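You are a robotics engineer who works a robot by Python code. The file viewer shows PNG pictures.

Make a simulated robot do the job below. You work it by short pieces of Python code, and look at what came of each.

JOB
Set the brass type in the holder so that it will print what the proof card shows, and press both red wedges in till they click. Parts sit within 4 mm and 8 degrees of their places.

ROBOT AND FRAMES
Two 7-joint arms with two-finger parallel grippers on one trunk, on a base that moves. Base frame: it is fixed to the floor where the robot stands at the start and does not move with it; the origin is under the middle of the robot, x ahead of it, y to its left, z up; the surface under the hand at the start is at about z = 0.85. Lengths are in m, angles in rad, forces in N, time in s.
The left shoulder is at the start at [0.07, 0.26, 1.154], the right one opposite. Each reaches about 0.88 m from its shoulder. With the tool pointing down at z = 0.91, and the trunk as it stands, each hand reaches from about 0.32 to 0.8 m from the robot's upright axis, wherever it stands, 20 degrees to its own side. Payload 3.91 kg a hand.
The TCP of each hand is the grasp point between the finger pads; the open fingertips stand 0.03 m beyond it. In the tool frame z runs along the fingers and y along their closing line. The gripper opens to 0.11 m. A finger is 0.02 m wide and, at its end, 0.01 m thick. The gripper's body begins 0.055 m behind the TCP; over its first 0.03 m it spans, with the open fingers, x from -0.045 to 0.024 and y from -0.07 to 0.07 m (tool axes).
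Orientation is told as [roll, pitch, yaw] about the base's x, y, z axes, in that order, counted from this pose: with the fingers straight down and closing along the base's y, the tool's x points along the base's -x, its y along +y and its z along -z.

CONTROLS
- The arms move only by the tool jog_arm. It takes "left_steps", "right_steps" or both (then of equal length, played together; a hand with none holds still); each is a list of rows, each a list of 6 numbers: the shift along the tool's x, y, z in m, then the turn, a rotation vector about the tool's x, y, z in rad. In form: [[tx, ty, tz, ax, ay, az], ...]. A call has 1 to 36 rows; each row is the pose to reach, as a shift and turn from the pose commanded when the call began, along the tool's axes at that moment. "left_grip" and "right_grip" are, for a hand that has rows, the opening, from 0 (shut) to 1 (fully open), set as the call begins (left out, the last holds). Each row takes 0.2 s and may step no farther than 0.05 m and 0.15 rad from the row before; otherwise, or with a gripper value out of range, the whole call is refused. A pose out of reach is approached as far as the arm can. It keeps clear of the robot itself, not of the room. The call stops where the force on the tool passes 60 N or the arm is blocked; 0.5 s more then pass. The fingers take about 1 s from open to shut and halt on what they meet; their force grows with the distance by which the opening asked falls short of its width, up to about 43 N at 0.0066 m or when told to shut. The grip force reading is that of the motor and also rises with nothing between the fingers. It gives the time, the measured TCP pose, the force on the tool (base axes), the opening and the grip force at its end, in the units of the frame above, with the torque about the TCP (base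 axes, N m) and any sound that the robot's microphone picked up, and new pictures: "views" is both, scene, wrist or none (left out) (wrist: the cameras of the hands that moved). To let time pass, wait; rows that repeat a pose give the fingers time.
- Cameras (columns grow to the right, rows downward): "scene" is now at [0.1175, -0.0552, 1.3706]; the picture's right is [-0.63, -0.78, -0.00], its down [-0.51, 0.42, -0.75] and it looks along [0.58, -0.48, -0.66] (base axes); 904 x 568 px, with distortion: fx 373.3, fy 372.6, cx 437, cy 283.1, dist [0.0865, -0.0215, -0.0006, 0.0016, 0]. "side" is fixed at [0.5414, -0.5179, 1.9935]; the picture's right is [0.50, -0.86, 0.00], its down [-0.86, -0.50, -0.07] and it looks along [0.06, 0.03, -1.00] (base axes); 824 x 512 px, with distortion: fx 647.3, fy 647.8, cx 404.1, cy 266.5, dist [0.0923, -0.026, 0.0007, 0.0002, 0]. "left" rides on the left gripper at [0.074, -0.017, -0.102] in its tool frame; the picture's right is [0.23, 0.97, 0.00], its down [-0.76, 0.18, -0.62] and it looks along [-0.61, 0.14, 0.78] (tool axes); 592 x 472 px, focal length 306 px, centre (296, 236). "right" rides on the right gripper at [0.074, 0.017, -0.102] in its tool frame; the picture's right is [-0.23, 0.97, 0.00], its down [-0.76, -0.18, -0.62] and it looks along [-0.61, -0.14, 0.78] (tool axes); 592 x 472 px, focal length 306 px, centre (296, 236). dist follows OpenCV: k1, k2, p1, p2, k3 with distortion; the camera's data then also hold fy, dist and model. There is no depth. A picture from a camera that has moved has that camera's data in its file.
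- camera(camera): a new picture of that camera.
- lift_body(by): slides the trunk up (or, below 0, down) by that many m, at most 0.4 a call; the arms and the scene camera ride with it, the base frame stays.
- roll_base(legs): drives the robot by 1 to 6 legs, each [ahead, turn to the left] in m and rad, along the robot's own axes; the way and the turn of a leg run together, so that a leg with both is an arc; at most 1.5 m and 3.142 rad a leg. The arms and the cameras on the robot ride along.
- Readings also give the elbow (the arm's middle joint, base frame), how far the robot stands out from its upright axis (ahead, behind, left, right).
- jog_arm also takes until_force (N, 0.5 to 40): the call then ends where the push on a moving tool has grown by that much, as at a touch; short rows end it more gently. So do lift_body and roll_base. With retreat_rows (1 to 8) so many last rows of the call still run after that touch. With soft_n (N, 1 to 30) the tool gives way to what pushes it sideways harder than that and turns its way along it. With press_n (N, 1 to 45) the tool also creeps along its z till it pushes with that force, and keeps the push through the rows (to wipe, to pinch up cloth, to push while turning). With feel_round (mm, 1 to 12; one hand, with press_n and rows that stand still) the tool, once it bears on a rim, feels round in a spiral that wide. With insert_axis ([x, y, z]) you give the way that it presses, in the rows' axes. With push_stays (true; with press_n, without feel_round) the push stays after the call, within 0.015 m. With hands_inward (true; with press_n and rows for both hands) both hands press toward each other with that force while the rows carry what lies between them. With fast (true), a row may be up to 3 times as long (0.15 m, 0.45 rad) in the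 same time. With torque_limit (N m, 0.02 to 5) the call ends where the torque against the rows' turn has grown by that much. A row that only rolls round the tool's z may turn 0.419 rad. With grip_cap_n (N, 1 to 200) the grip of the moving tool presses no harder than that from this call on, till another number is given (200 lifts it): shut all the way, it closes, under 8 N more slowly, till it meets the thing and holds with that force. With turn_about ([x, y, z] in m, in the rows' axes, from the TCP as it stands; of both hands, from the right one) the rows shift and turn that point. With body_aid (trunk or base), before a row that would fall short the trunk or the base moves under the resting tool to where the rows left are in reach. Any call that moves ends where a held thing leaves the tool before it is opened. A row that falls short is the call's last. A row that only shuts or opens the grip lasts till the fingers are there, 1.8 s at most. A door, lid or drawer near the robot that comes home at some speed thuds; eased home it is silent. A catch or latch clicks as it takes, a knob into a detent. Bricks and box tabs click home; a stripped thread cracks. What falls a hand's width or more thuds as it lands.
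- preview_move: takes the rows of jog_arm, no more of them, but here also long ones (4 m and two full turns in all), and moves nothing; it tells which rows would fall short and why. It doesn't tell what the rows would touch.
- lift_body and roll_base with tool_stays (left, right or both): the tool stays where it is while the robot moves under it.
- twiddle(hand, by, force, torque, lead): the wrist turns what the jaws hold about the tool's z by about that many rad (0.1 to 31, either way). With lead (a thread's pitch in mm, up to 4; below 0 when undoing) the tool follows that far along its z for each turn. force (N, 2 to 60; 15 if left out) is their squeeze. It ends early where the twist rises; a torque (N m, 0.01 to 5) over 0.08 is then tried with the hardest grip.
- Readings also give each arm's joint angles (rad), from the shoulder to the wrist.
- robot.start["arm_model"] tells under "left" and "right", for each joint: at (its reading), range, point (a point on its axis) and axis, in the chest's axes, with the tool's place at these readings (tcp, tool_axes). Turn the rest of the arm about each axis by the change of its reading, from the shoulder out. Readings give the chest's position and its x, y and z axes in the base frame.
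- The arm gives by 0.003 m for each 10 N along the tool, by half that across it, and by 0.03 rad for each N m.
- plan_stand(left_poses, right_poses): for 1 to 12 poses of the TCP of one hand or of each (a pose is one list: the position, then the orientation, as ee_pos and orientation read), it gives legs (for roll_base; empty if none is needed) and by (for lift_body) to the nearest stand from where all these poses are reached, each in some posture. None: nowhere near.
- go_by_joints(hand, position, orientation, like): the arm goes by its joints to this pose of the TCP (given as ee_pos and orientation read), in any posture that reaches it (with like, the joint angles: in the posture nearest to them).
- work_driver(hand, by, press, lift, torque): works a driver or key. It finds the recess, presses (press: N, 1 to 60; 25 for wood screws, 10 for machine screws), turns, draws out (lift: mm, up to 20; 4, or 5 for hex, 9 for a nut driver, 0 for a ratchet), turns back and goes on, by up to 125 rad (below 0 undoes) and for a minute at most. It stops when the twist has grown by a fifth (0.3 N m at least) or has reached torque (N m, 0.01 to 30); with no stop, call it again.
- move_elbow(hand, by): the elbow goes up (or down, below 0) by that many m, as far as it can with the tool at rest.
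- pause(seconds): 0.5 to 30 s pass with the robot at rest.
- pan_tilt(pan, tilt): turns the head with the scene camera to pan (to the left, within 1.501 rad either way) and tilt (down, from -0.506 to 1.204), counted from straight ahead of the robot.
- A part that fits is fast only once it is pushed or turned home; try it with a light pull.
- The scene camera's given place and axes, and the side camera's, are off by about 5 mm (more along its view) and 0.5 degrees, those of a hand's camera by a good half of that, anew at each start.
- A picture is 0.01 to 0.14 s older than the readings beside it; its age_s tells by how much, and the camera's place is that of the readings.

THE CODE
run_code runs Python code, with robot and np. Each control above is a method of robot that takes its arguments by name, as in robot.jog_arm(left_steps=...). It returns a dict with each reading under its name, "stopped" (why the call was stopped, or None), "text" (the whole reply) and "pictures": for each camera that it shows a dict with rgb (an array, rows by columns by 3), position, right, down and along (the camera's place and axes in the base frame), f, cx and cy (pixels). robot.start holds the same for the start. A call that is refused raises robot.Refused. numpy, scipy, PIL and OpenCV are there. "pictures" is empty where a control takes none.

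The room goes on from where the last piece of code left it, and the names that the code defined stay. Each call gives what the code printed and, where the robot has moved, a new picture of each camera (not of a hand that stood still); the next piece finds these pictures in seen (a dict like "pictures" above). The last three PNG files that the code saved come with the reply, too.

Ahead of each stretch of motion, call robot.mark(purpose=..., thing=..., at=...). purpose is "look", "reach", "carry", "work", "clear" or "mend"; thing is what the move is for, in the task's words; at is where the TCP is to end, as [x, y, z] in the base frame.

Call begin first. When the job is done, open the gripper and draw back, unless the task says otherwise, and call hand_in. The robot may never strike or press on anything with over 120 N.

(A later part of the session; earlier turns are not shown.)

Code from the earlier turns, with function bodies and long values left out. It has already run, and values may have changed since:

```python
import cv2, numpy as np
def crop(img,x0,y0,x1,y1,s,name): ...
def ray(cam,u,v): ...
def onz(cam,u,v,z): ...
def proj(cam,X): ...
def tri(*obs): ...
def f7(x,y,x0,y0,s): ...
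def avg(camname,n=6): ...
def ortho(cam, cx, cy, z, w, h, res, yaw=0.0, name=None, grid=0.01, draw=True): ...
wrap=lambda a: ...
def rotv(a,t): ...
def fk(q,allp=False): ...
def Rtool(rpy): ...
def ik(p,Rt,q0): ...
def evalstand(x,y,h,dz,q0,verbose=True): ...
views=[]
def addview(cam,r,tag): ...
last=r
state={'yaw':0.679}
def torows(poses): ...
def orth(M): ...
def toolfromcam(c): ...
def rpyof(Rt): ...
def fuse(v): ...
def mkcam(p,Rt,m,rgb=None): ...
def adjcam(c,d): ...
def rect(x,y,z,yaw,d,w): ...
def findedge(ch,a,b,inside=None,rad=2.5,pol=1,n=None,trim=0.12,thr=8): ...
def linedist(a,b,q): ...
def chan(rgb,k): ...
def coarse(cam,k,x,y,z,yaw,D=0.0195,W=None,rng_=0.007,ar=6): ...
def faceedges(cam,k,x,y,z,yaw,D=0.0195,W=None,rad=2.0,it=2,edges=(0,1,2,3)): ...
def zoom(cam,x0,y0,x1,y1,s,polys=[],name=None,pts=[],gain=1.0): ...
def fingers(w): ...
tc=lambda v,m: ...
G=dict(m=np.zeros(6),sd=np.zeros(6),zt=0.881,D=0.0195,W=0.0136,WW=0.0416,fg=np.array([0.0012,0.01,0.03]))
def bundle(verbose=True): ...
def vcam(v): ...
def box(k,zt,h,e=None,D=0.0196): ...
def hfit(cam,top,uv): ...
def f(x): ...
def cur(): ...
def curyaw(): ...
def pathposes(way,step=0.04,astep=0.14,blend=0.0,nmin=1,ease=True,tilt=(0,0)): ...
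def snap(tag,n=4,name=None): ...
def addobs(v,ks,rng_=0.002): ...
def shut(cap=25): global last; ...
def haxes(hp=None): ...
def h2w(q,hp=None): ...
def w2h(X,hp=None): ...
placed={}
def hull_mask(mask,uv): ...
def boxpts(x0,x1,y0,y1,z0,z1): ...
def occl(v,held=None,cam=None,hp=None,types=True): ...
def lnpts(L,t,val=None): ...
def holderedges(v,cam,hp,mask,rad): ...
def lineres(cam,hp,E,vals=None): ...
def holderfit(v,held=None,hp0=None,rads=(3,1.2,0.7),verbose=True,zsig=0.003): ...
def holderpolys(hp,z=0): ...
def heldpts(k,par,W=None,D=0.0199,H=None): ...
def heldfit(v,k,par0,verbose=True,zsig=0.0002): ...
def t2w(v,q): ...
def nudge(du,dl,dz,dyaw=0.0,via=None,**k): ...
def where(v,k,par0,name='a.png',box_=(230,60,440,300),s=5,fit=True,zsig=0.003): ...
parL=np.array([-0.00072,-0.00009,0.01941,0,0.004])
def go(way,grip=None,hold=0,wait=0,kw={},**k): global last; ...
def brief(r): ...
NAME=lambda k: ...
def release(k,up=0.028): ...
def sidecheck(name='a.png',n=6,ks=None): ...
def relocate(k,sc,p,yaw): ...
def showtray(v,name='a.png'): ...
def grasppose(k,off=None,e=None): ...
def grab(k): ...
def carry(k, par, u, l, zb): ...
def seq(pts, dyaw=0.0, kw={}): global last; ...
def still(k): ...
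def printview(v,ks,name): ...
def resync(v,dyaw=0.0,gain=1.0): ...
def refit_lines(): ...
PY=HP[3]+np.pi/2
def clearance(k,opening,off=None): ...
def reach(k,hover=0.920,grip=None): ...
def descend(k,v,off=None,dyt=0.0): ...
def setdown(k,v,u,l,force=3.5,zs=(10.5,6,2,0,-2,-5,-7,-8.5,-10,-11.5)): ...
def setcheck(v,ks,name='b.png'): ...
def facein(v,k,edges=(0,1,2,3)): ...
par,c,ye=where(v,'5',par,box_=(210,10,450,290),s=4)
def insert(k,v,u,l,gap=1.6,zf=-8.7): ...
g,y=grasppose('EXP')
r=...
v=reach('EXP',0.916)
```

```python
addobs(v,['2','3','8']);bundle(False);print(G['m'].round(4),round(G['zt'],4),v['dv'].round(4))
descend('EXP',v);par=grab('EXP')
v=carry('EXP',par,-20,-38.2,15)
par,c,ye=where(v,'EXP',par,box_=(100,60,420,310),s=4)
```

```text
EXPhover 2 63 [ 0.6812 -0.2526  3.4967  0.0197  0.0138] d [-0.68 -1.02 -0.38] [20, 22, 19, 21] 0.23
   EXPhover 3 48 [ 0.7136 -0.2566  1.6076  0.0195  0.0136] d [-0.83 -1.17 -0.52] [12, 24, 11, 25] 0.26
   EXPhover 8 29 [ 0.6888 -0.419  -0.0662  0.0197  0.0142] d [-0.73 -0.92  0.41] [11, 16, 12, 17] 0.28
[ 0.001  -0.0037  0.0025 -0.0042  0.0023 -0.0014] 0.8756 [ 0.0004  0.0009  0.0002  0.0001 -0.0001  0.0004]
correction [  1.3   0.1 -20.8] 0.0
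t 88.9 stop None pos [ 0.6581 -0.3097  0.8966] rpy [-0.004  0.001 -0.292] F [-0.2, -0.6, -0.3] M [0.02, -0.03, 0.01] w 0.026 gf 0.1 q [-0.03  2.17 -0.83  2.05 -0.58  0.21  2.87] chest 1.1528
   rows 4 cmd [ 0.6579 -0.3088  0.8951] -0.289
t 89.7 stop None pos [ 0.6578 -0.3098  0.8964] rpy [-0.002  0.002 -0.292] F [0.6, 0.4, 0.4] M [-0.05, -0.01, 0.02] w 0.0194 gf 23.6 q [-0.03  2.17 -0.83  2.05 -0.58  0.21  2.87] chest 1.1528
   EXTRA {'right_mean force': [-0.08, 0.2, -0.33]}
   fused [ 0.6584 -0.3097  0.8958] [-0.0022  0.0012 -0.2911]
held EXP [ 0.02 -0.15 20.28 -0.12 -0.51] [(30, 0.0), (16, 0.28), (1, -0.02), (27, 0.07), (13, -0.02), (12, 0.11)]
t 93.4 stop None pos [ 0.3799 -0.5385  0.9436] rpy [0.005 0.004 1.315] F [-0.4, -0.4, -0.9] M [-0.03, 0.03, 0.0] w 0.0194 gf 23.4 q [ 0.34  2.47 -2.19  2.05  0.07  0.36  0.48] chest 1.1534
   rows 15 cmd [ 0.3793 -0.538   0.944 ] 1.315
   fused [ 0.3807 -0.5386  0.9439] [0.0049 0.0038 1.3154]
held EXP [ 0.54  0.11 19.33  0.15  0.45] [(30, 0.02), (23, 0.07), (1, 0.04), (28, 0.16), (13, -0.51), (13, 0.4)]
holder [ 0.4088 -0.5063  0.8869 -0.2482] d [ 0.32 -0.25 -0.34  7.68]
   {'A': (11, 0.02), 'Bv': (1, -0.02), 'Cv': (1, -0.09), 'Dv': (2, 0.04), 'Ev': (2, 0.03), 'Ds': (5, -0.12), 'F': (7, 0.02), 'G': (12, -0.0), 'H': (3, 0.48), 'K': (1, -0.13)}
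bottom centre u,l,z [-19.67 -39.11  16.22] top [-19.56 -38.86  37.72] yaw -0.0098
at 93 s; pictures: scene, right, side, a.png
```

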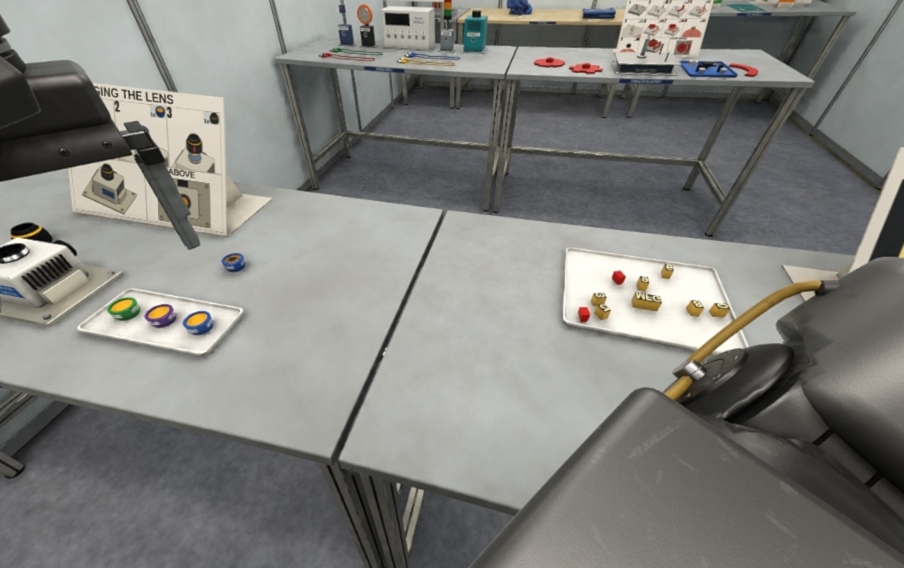

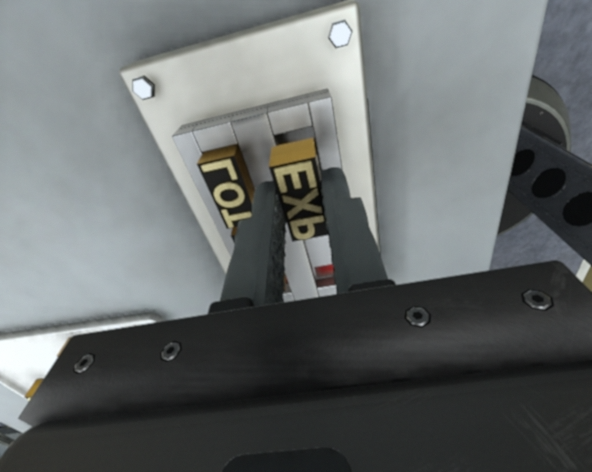

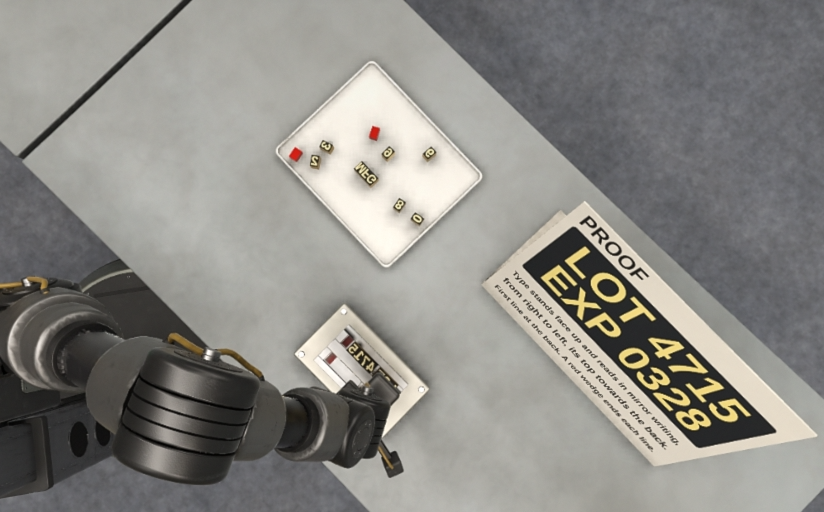

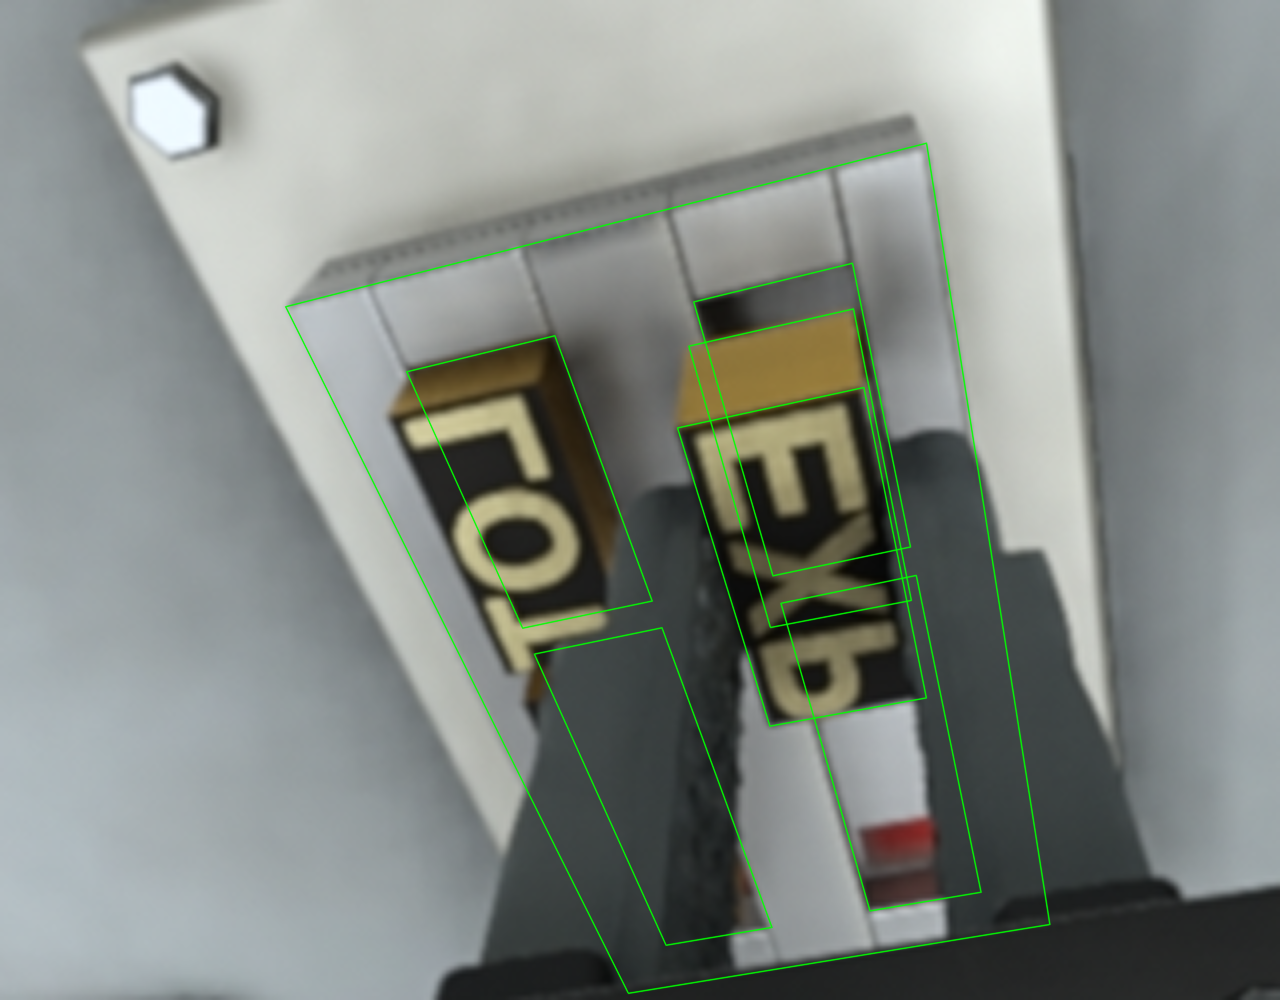

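```python
parE=np.array([0.00015,-0.00012,0.0200,-0.001,-0.004])
par,c,ye=where(v,'EXP',parE,name=None,fit=False)
w=[a for a in views if a['tag']=='LOTin'][0];pl=dict(placed);placed.clear();where(w,'LOT',heldfit(views[6],'LOT',parL),name=None,fit=False);placed.update(pl)
nudge(-20-c[0],-38.1-c[1],2.5-c[2],0.005,step=0.012)
v=snap('EXPlow');par,c,ye=where(v,'EXP',parE,box_=(100,60,420,310),s=4,fit=False)
zoom(vcam(v),250,110,350,190,12,name='b.png',gain=1.2);
```

```text
holder [ 0.4088 -0.5063  0.8869 -0.2482] d [ 0.32 -0.25 -0.34  7.68]
   {'A': (11, 0.02), 'Bv': (1, -0.02), 'Cv': (1, -0.09), 'Dv': (2, 0.04), 'Ev': (2, 0.03), 'Ds': (5, -0.12), 'F': (7, 0.02), 'G': (12, -0.0), 'H': (3, 0.48), 'K': (1, -0.13)}
bottom centre u,l,z [-19.44 -38.47  15.54] top [-19.33 -38.47  37.04] yaw -0.0063
held LOT [-0.67 -0.09 19.4   0.01  0.01] [(30, -0.02), (23, 0.01), (2, 0.03), (27, -0.01), (13, -0.02), (13, -0.0)]
holder [ 0.4085 -0.5054  0.8864 -0.2536] d [-0.03  0.61 -0.86  2.26]
   {'A': (4, 0.05), 'Bv': (1, -0.02), 'Cv': (1, -0.01), 'Dv': (2, -0.02), 'Ev': (2, -0.01), 'Ds': (4, 0.06), 'Es': (17, -0.09), 'F': (26, 0.08), 'G': (12, -0.02), 'H': (4, 0.04), 'I': (2, -0.05), 'J': (2, 0.31)}
bottom centre u,l,z [ 20.29 -37.65  -9.1 ] top [ 20.26 -37.61  12.4 ] yaw -0.0011
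t 94.5 stop None pos [ 0.3798 -0.5391  0.9315] rpy [-0.003  0.     1.322] F [-0.2, 0.5, -1.8] M [0.03, -0.02, 0.01] w 0.0194 gf 23.0 q [ 0.36  2.45 -2.21  2.05  0.07  0.32  0.47] chest 1.1534
   rows 4 cmd [ 0.3789 -0.5375  0.931 ] 1.32
   fused [ 0.3805 -0.5383  0.9316] [-0.0029  0.0001  1.323 ]
holder [ 0.4088 -0.5066  0.8875 -0.2483] d [ 0.29 -0.57  0.3   7.52]
   {'A': (11, 0.03), 'Bv': (1, -0.05), 'Cv': (1, -0.08), 'Dv': (2, 0.02), 'Ev': (2, 0.04), 'Ds': (7, -0.07), 'F': (6, 0.01), 'G': (12, 0.0)}
bottom centre u,l,z [-19.43 -37.8    2.54] top [-19.5  -37.88  24.04] yaw 0.0015
at 95 s; pictures: scene, right, side, a.png, b.png
```

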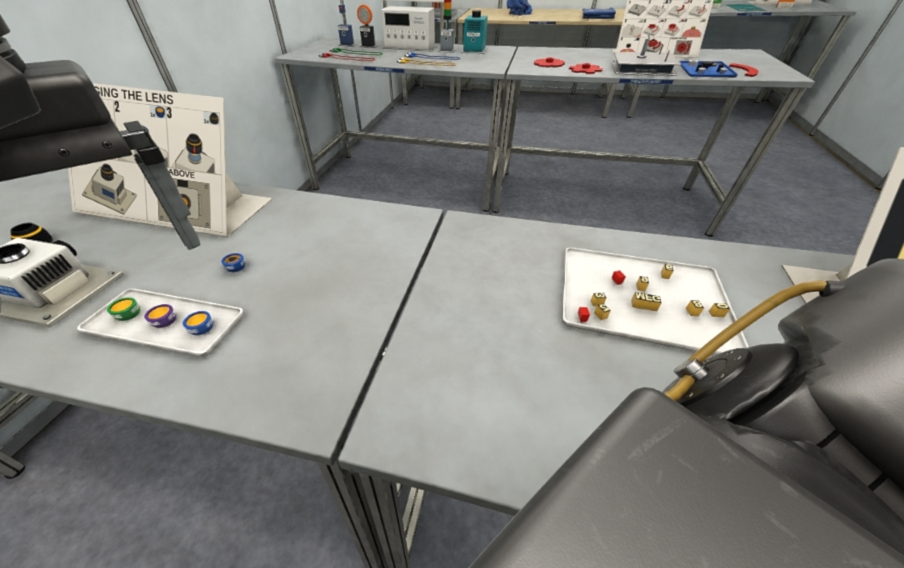

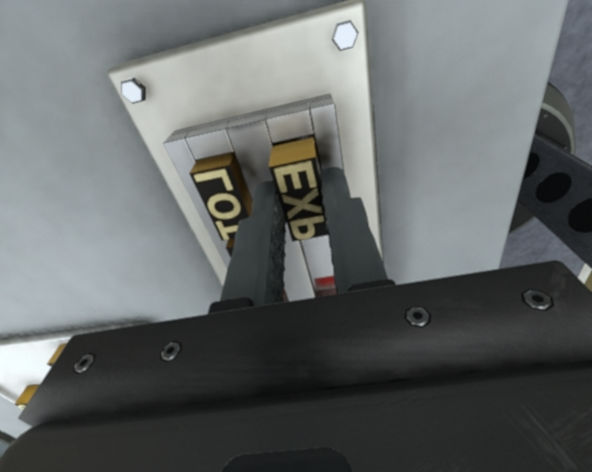

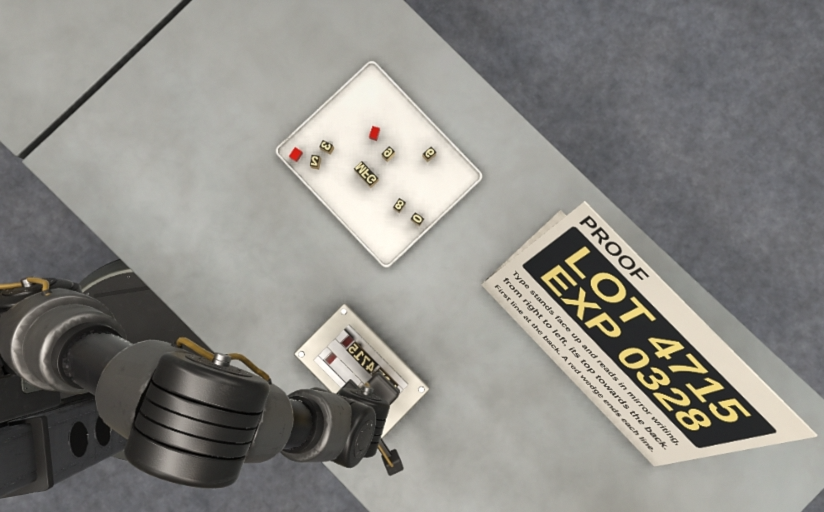

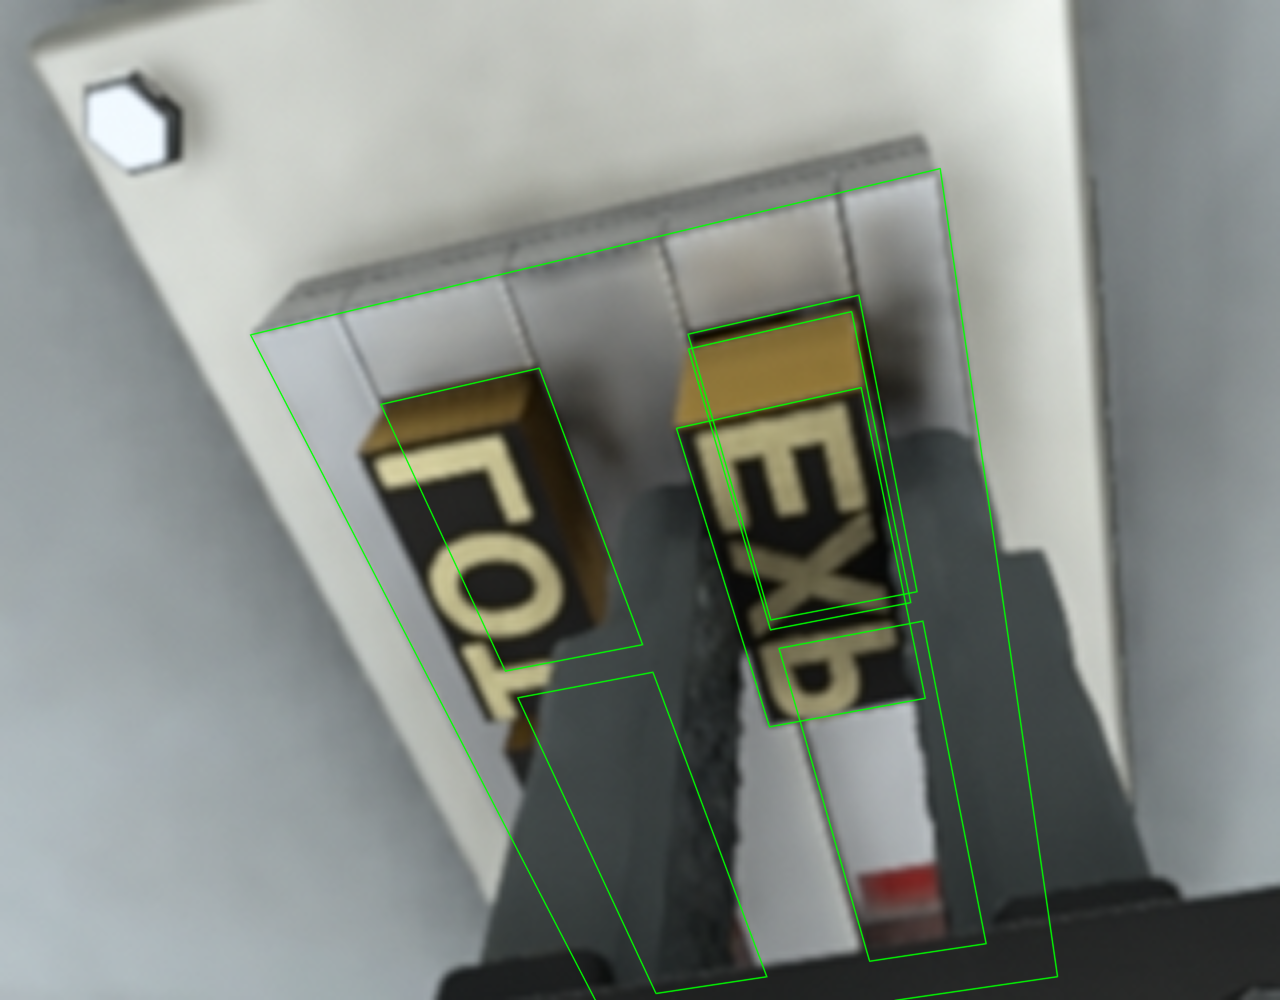

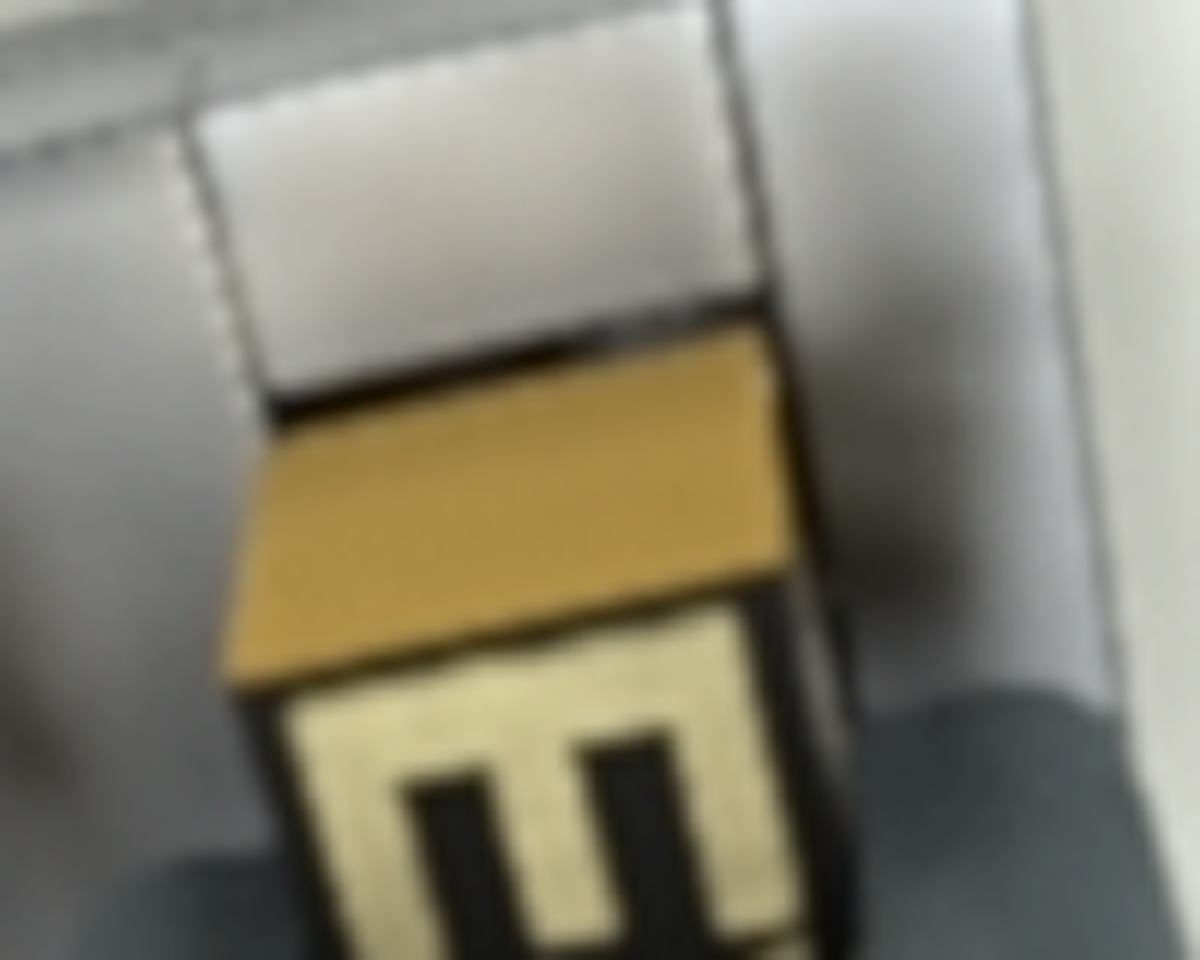

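```python
PY=-0.2525+np.pi/2
v2=setdown('EXP',v,-19.95,-37.8,force=4,zs=(0.5,-1,-3,-5.5,-7.5,-9,-10.5,-12))
```

```text
t 97.0 stop stopped in row 9 (right hand): the force on the tool changed by as much as was asked; the commanded pose now lies on the row's line, as far along as the tool got pos [ 0.3787 -0.5384  0.9194] rpy [-0.001  0.     1.322] F [1.1, 0.6, -2.4] M [0.05, -0.01, 0.0] w 0.0194 gf 23.1 q [ 0.39  2.42 -2.22  2.04  0.07  0.3   0.47] chest 1.1533
   fused [ 0.3789 -0.5382  0.9194] [-0.0025  0.      1.3235]
holder [ 0.4075 -0.5062  0.8871 -0.245 ] d [-1.05 -0.21 -0.11 10.83]
   {'A': (11, 0.02), 'Bv': (1, -0.06), 'Cv': (1, -0.05), 'Dv': (1, 0.0), 'Ev': (1, 0.01), 'Ds': (9, -0.1), 'F': (4, 0.03), 'G': (11, -0.01)}
bottom centre u,l,z [-19.75 -37.98  -9.24] top [-19.8  -38.06  12.26] yaw -0.0013
at 97 s; pictures: scene, right, side, a.png
```

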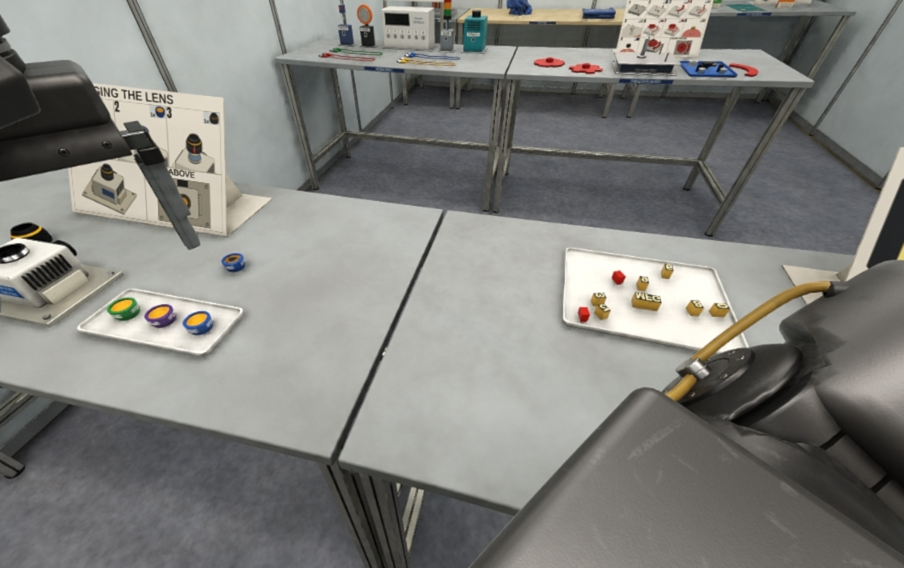

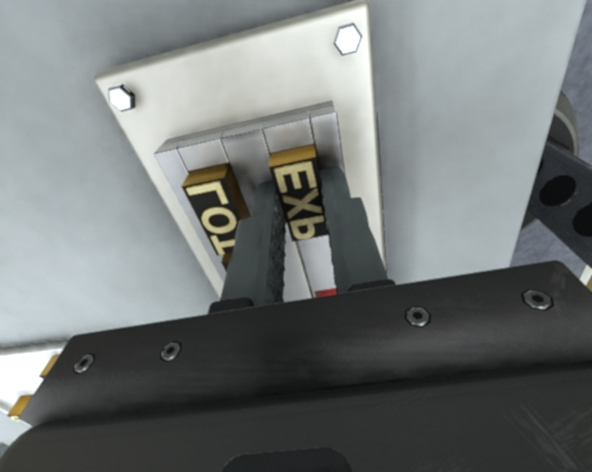

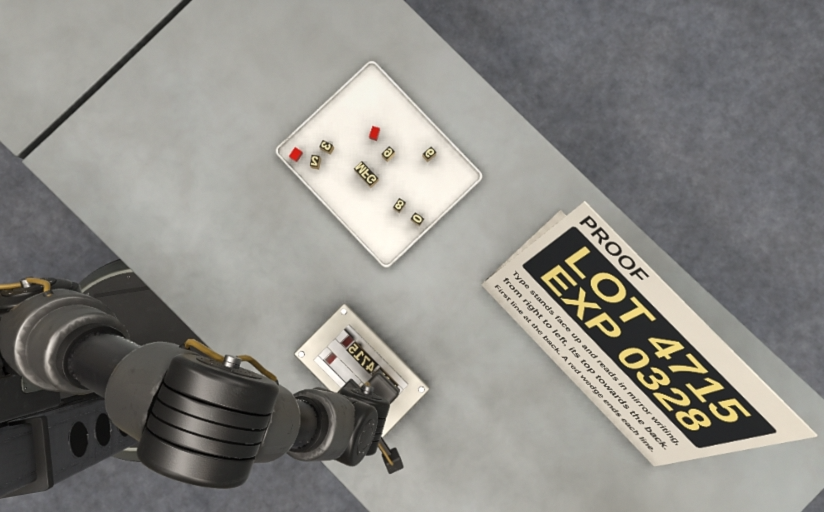

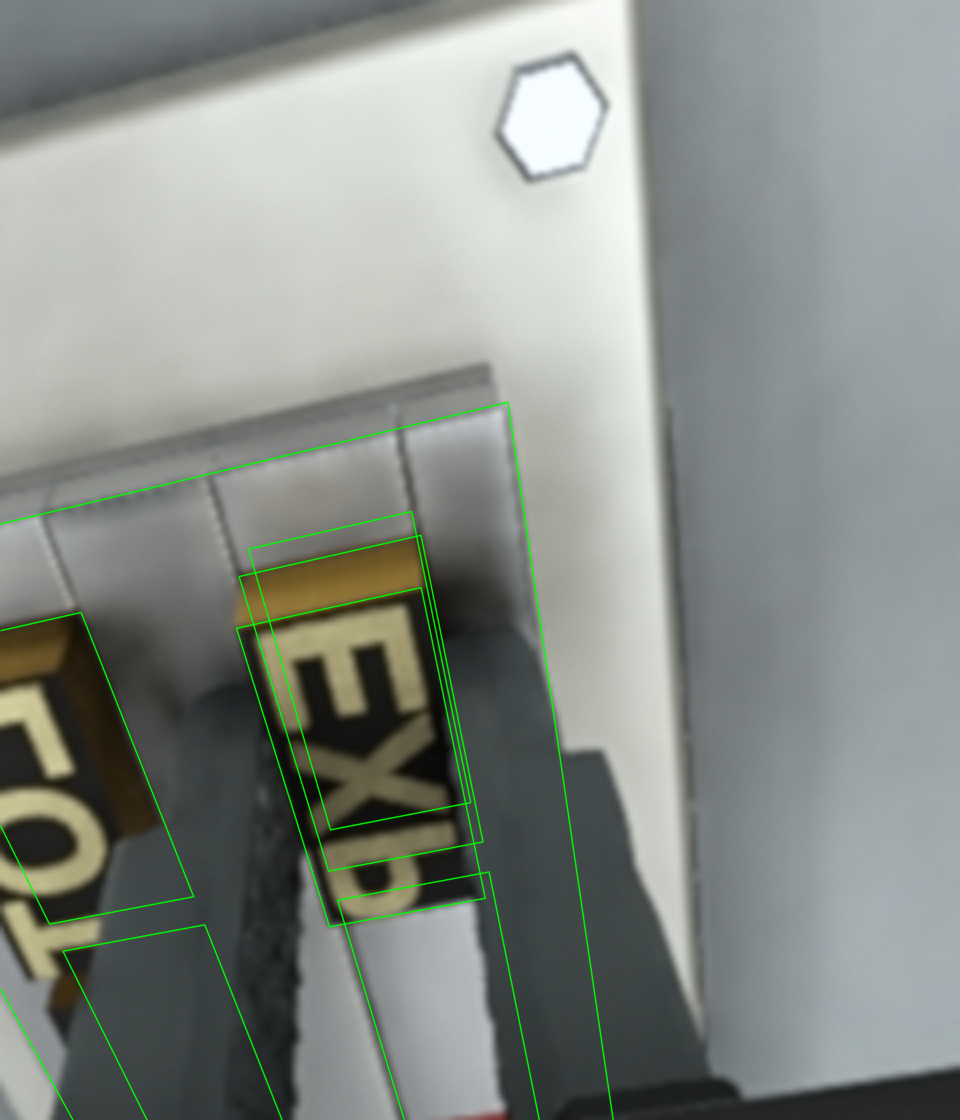

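```python
release('EXP');placed['EXP']=(-20,-38.0)
v=snap('EXPleft',3);setcheck(v,placed);resync(v,0,0.6)
still('0');print(clearance('0',0.026))
v=reach('0',0.916);addobs(v,['0']);showtray(v)
```

```text
t 99.0 stop None pos [ 0.3791 -0.5379  0.9481] rpy [0.    0.    1.314] F [0.4, -0.8, -0.5] M [0.0, -0.01, -0.01] w 0.0265 gf 0.1 q [ 0.34  2.48 -2.19  2.05  0.07  0.36  0.48] chest 1.1534
   rows 5 cmd [ 0.3784 -0.5374  0.9472] 1.317
   fused [ 0.3785 -0.5375  0.9478] [-0.0005 -0.0001  1.3142]
0 [ 0.6843 -0.4576  1.5056  0.0205  0.0157] d [0.1 0.2 1.1] [6, 7, 6, 7] 0.21
{'8': (9.2, array([10.2, 32.7]))}
t 101.7 stop None pos [ 0.69   -0.4588  0.9156] rpy [ 0.001  0.003 -0.085] F [0.2, -0.7, -0.8] M [0.0, 0.01, 0.02] w 0.0265 gf 0.1 q [ 0.02  2.15 -1.16  1.63 -0.42  0.53  2.35] chest 1.1532
   rows 12 cmd [ 0.6892 -0.4582  0.916 ] -0.085
   fused [ 0.6909 -0.459   0.9154] [ 0.0001  0.0023 -0.0848]
   0hover 0 75 [ 0.6852 -0.4575  1.4784  0.0197  0.0137] d [ 1.05  0.21 -0.43] [16, 25, 16, 26] 0.16
at 102 s; pictures: scene, right, side, b.png, a.png
```

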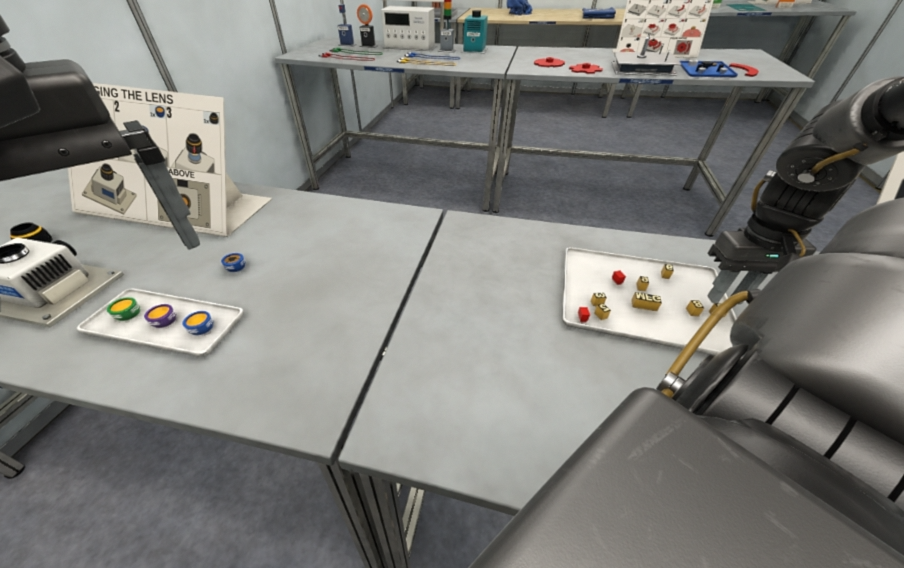

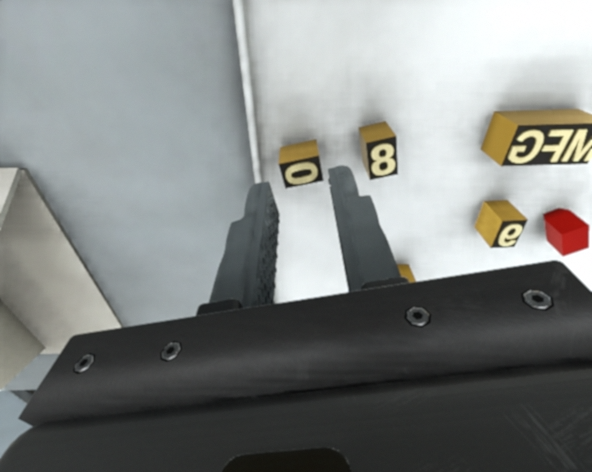

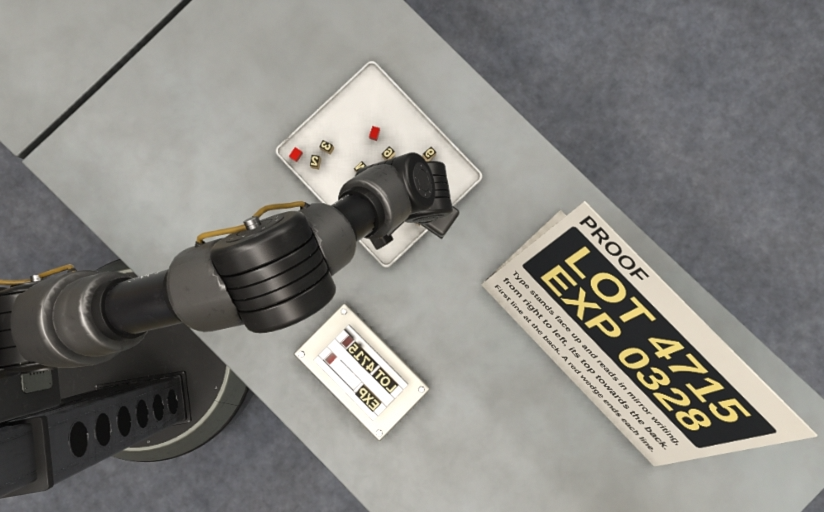

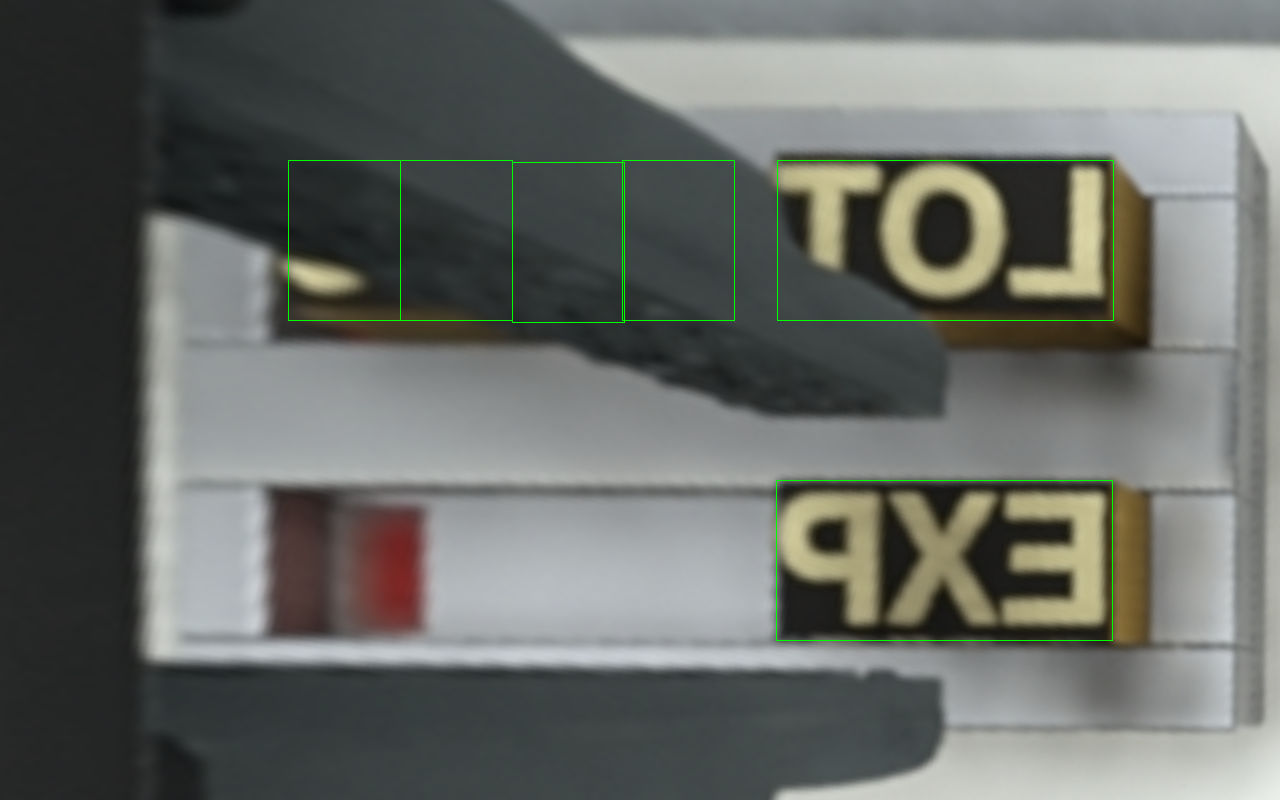

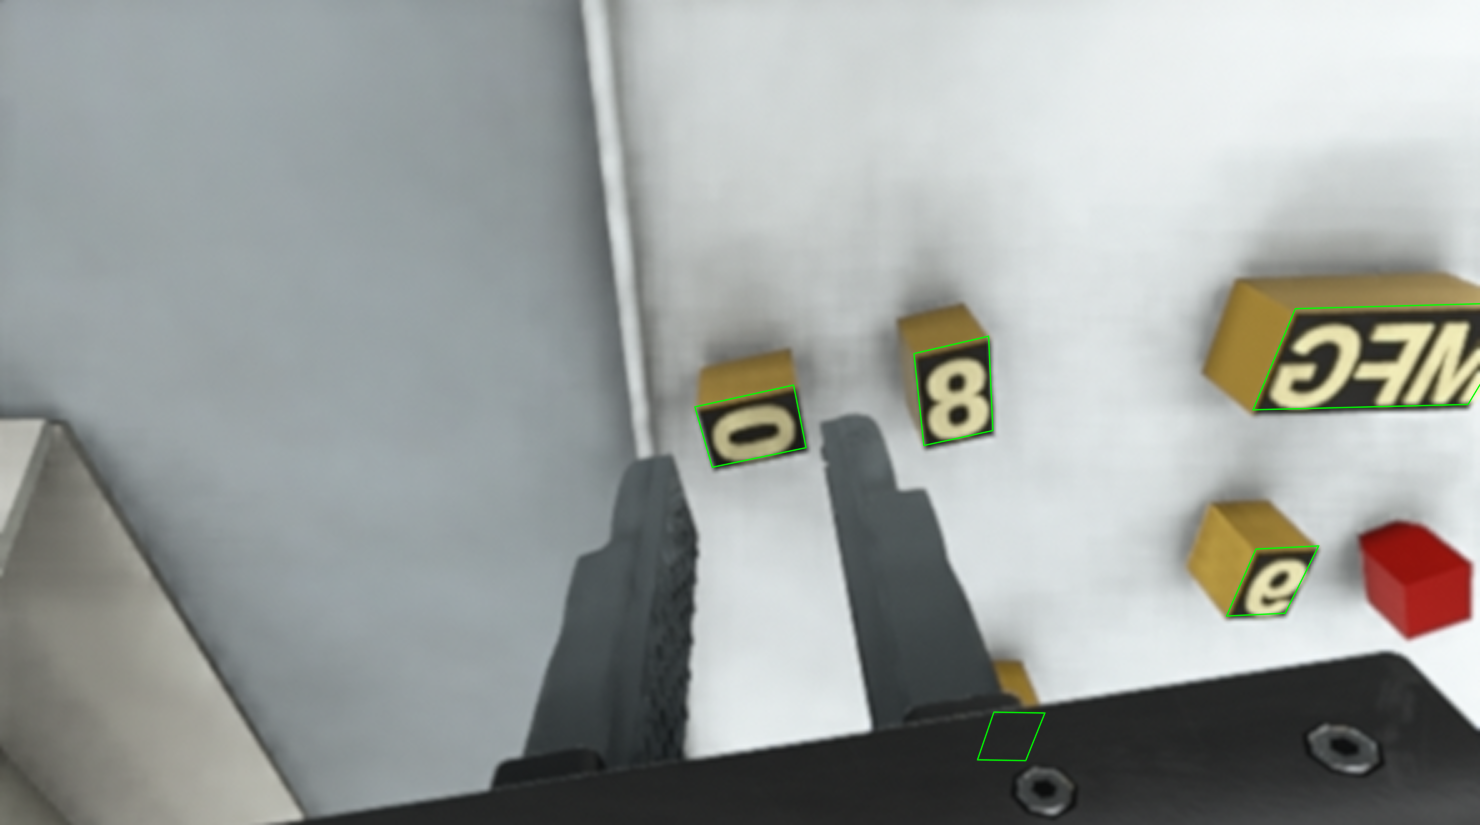

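```python
addobs(v,['8','6']);bundle(False);print(G['m'].round(4),round(G['zt'],4),v['dv'].round(4))
printview(v,['0','8'],'b.png')
descend('0',v);par=grab('0')
v=carry('0',par,-20,-3.0,16)
par,c,ye=where(v,'0',par,box_=(80,0,400,300),s=4)
```

```text
0hover 8 68 [ 0.6905 -0.4181 -0.0734  0.0197  0.0137] d [ 1.02  0.14 -0.05] [18, 24, 20, 25] 0.14
   0hover 6 40 [ 0.76   -0.3549 -0.255   0.0198  0.0138] d [ 1.45  0.4  -0.05] [15, 19, 16, 20] 0.33
[ 0.0009 -0.0037  0.0025 -0.004   0.0027 -0.0019] 0.8758 [-0.0006 -0.     -0.0003 -0.0004  0.0004  0.0002]
correction [ -0.9   1.  -19.8] -0.007
t 102.5 stop None pos [ 0.6883 -0.4583  0.8961] rpy [ 0.001  0.    -0.092] F [-0.4, 0.5, 0.0] M [0.07, -0.02, -0.01] w 0.0265 gf 0.1 q [-0.    2.12 -1.17  1.63 -0.39  0.5   2.37] chest 1.1533
   rows 2 cmd [ 0.6893 -0.458   0.8953] -0.092
t 103.7 stop None pos [ 0.6884 -0.458   0.8964] rpy [ 0.003  0.    -0.092] F [0.3, -0.3, 1.6] M [-0.01, 0.03, -0.02] w 0.0191 gf 24.3 q [-0.    2.12 -1.17  1.63 -0.39  0.5   2.37] chest 1.1533
   EXTRA {'right_mean force': [-0.02, -0.15, 0.63]}
   fused [ 0.6887 -0.4577  0.8964] [ 0.0018  0.0005 -0.0919]
held 0 [ 4.13 -0.2  20.57  0.6  -0.31] [(30, 0.14), (28, 0.32), (0, 0), (26, 0.12), (13, -0.33), (13, 0.39)]
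t 107.0 stop None pos [ 0.3875 -0.5     0.9456] rpy [-0.002  0.005  1.318] F [0.1, -0.2, -0.5] M [0.0, 0.02, 0.0] w 0.0191 gf 23.9 q [ 0.16  2.44 -2.17  2.18  0.23  0.26  0.54] chest 1.1546
   rows 14 cmd [ 0.3892 -0.4999  0.9453] 1.318
   fused [ 0.3889 -0.4993  0.946 ] [-0.0016  0.0052  1.3183]
held 0 [ 4.16 -0.21 20.65  0.55 -0.94] [(30, 0.21), (28, 0.38), (0, 0), (26, 0.12), (13, -0.11), (13, 0.04)]
holder [ 0.4085 -0.5063  0.8867 -0.2529] d [-0.04 -0.31 -0.5   2.91]
   {'A': (15, -0.0), 'Bv': (1, 0.01), 'Cv': (1, 0.01), 'Dv': (4, 0.01), 'Ev': (2, 0.02), 'Ds': (1, -0.71), 'Es': (1, -0.14), 'F': (13, 0.01), 'G': (10, -0.01), 'K': (2, -0.03)}
bottom centre u,l,z [-20.49  -2.09  17.11] top [-20.52  -2.33  38.61] yaw -0.0092
at 107 s; pictures: scene, right, side, b.png, a.png
```

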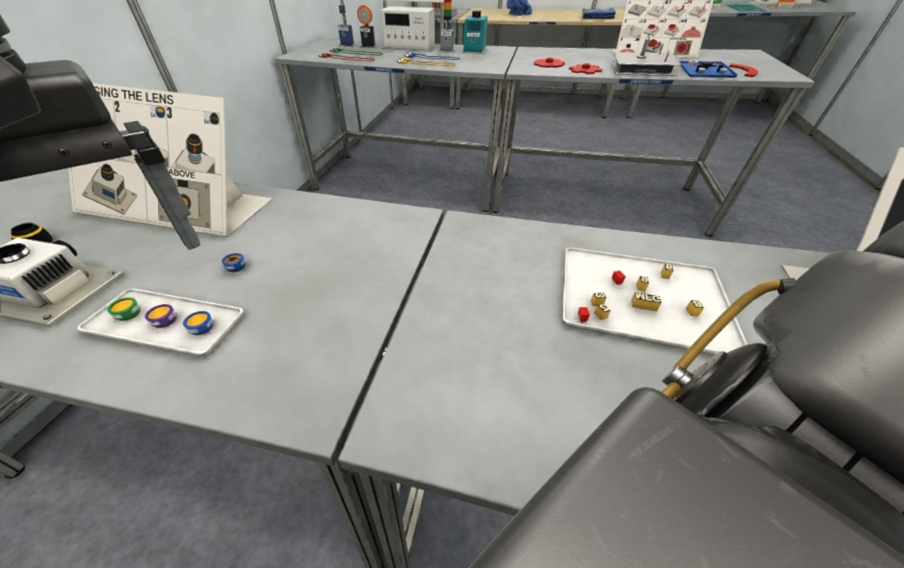

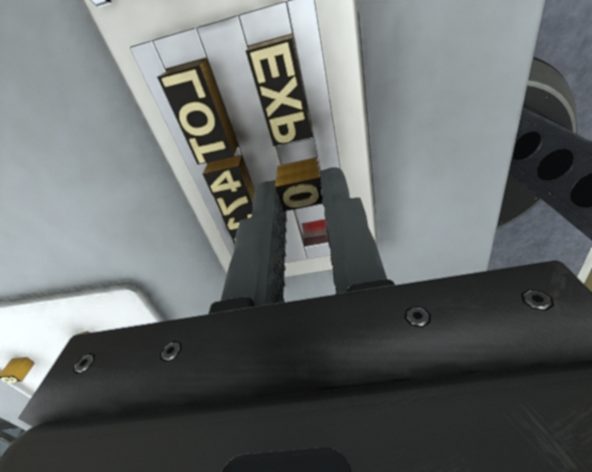

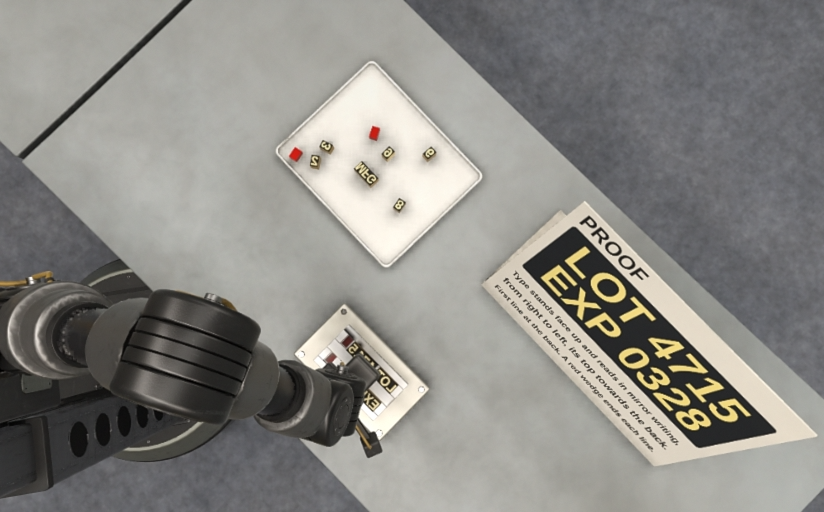

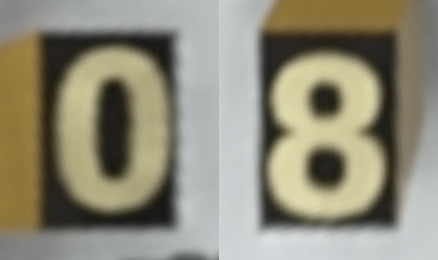

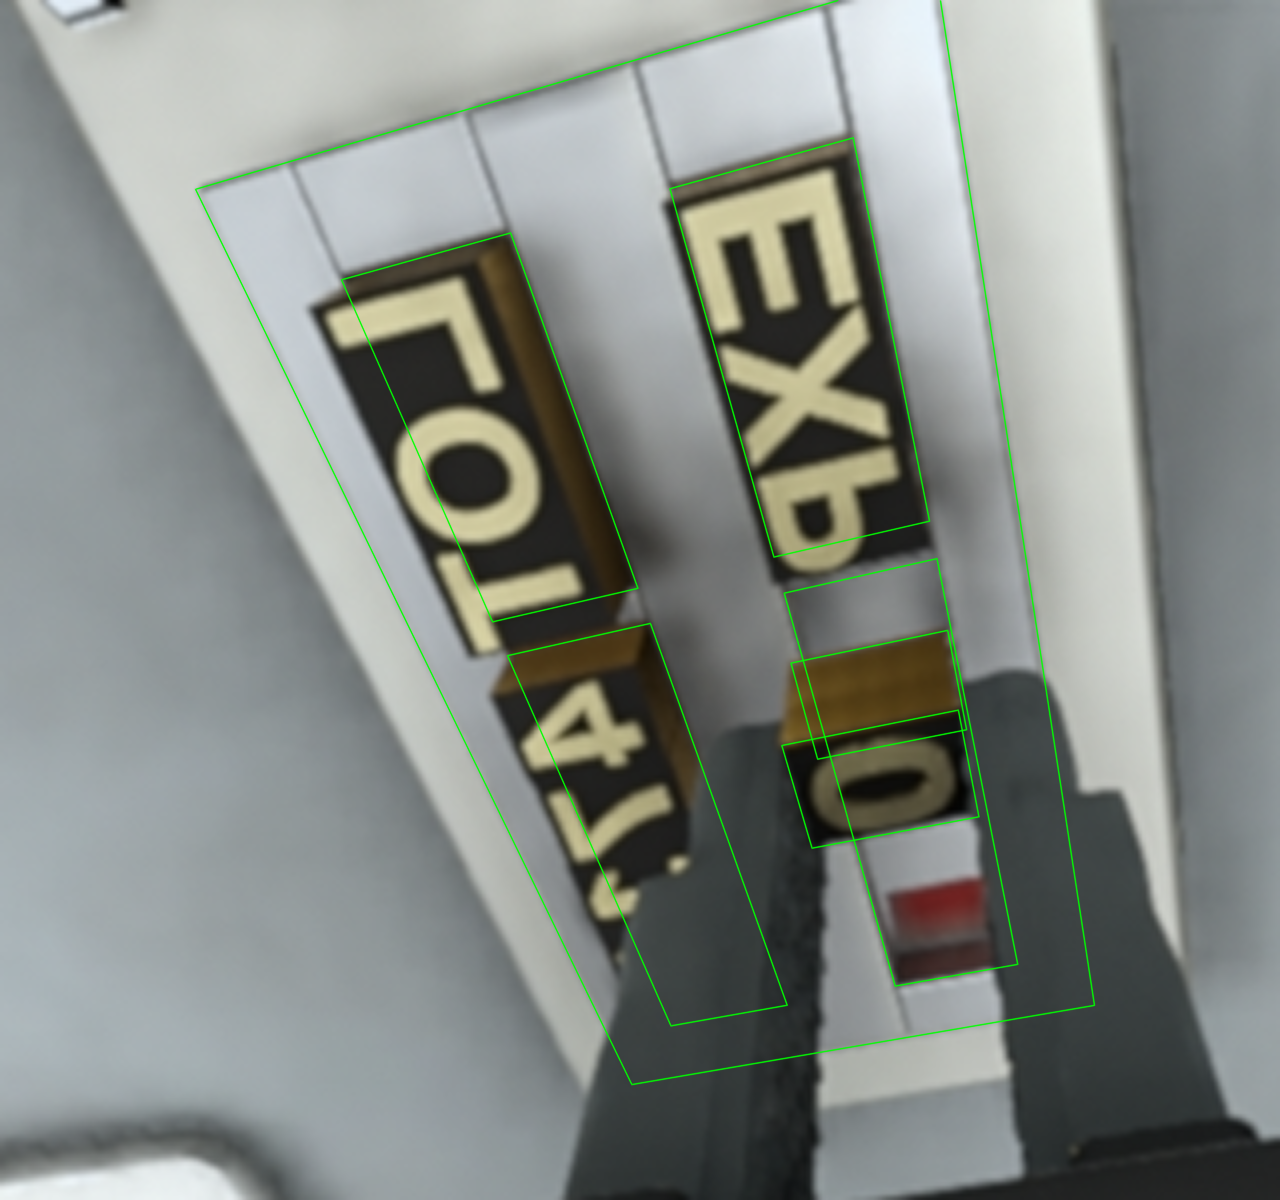

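```python
v['yawerr']*=0.4
v2=insert('0',v,-19.9,-4.7,gap=1.6)
```

```text
t 110.0 stop stopped in row 12 (right hand): the force on the tool changed by as much as was asked; the commanded pose now lies on the row's line, as far along as the tool got pos [ 0.3883 -0.5014  0.9201] rpy [-0.002  0.003  1.316] F [0.1, 2.0, 0.2] M [0.05, -0.01, -0.03] w 0.0191 gf 23.7 q [ 0.21  2.38 -2.19  2.16  0.23  0.21  0.54] chest 1.1546
rows 14
   fused [ 0.3889 -0.5005  0.9204] [-0.002   0.0033  1.3169]
holder [ 0.4082 -0.5053  0.8874 -0.2526] d [-0.36  0.74  0.17  3.19]
   {'A': (18, -0.0), 'Bv': (1, 0.01), 'Cv': (1, 0.02), 'Dv': (4, 0.04), 'Ev': (2, 0.08), 'Ds': (4, -0.64), 'F': (14, -0.03), 'G': (12, -0.01), 'K': (2, -0.07)}
bottom centre u,l,z [-19.55  -4.16  -9.14] top [-19.59  -4.45  12.36] yaw -0.0108
at 110 s; pictures: scene, right, side, a.png
```

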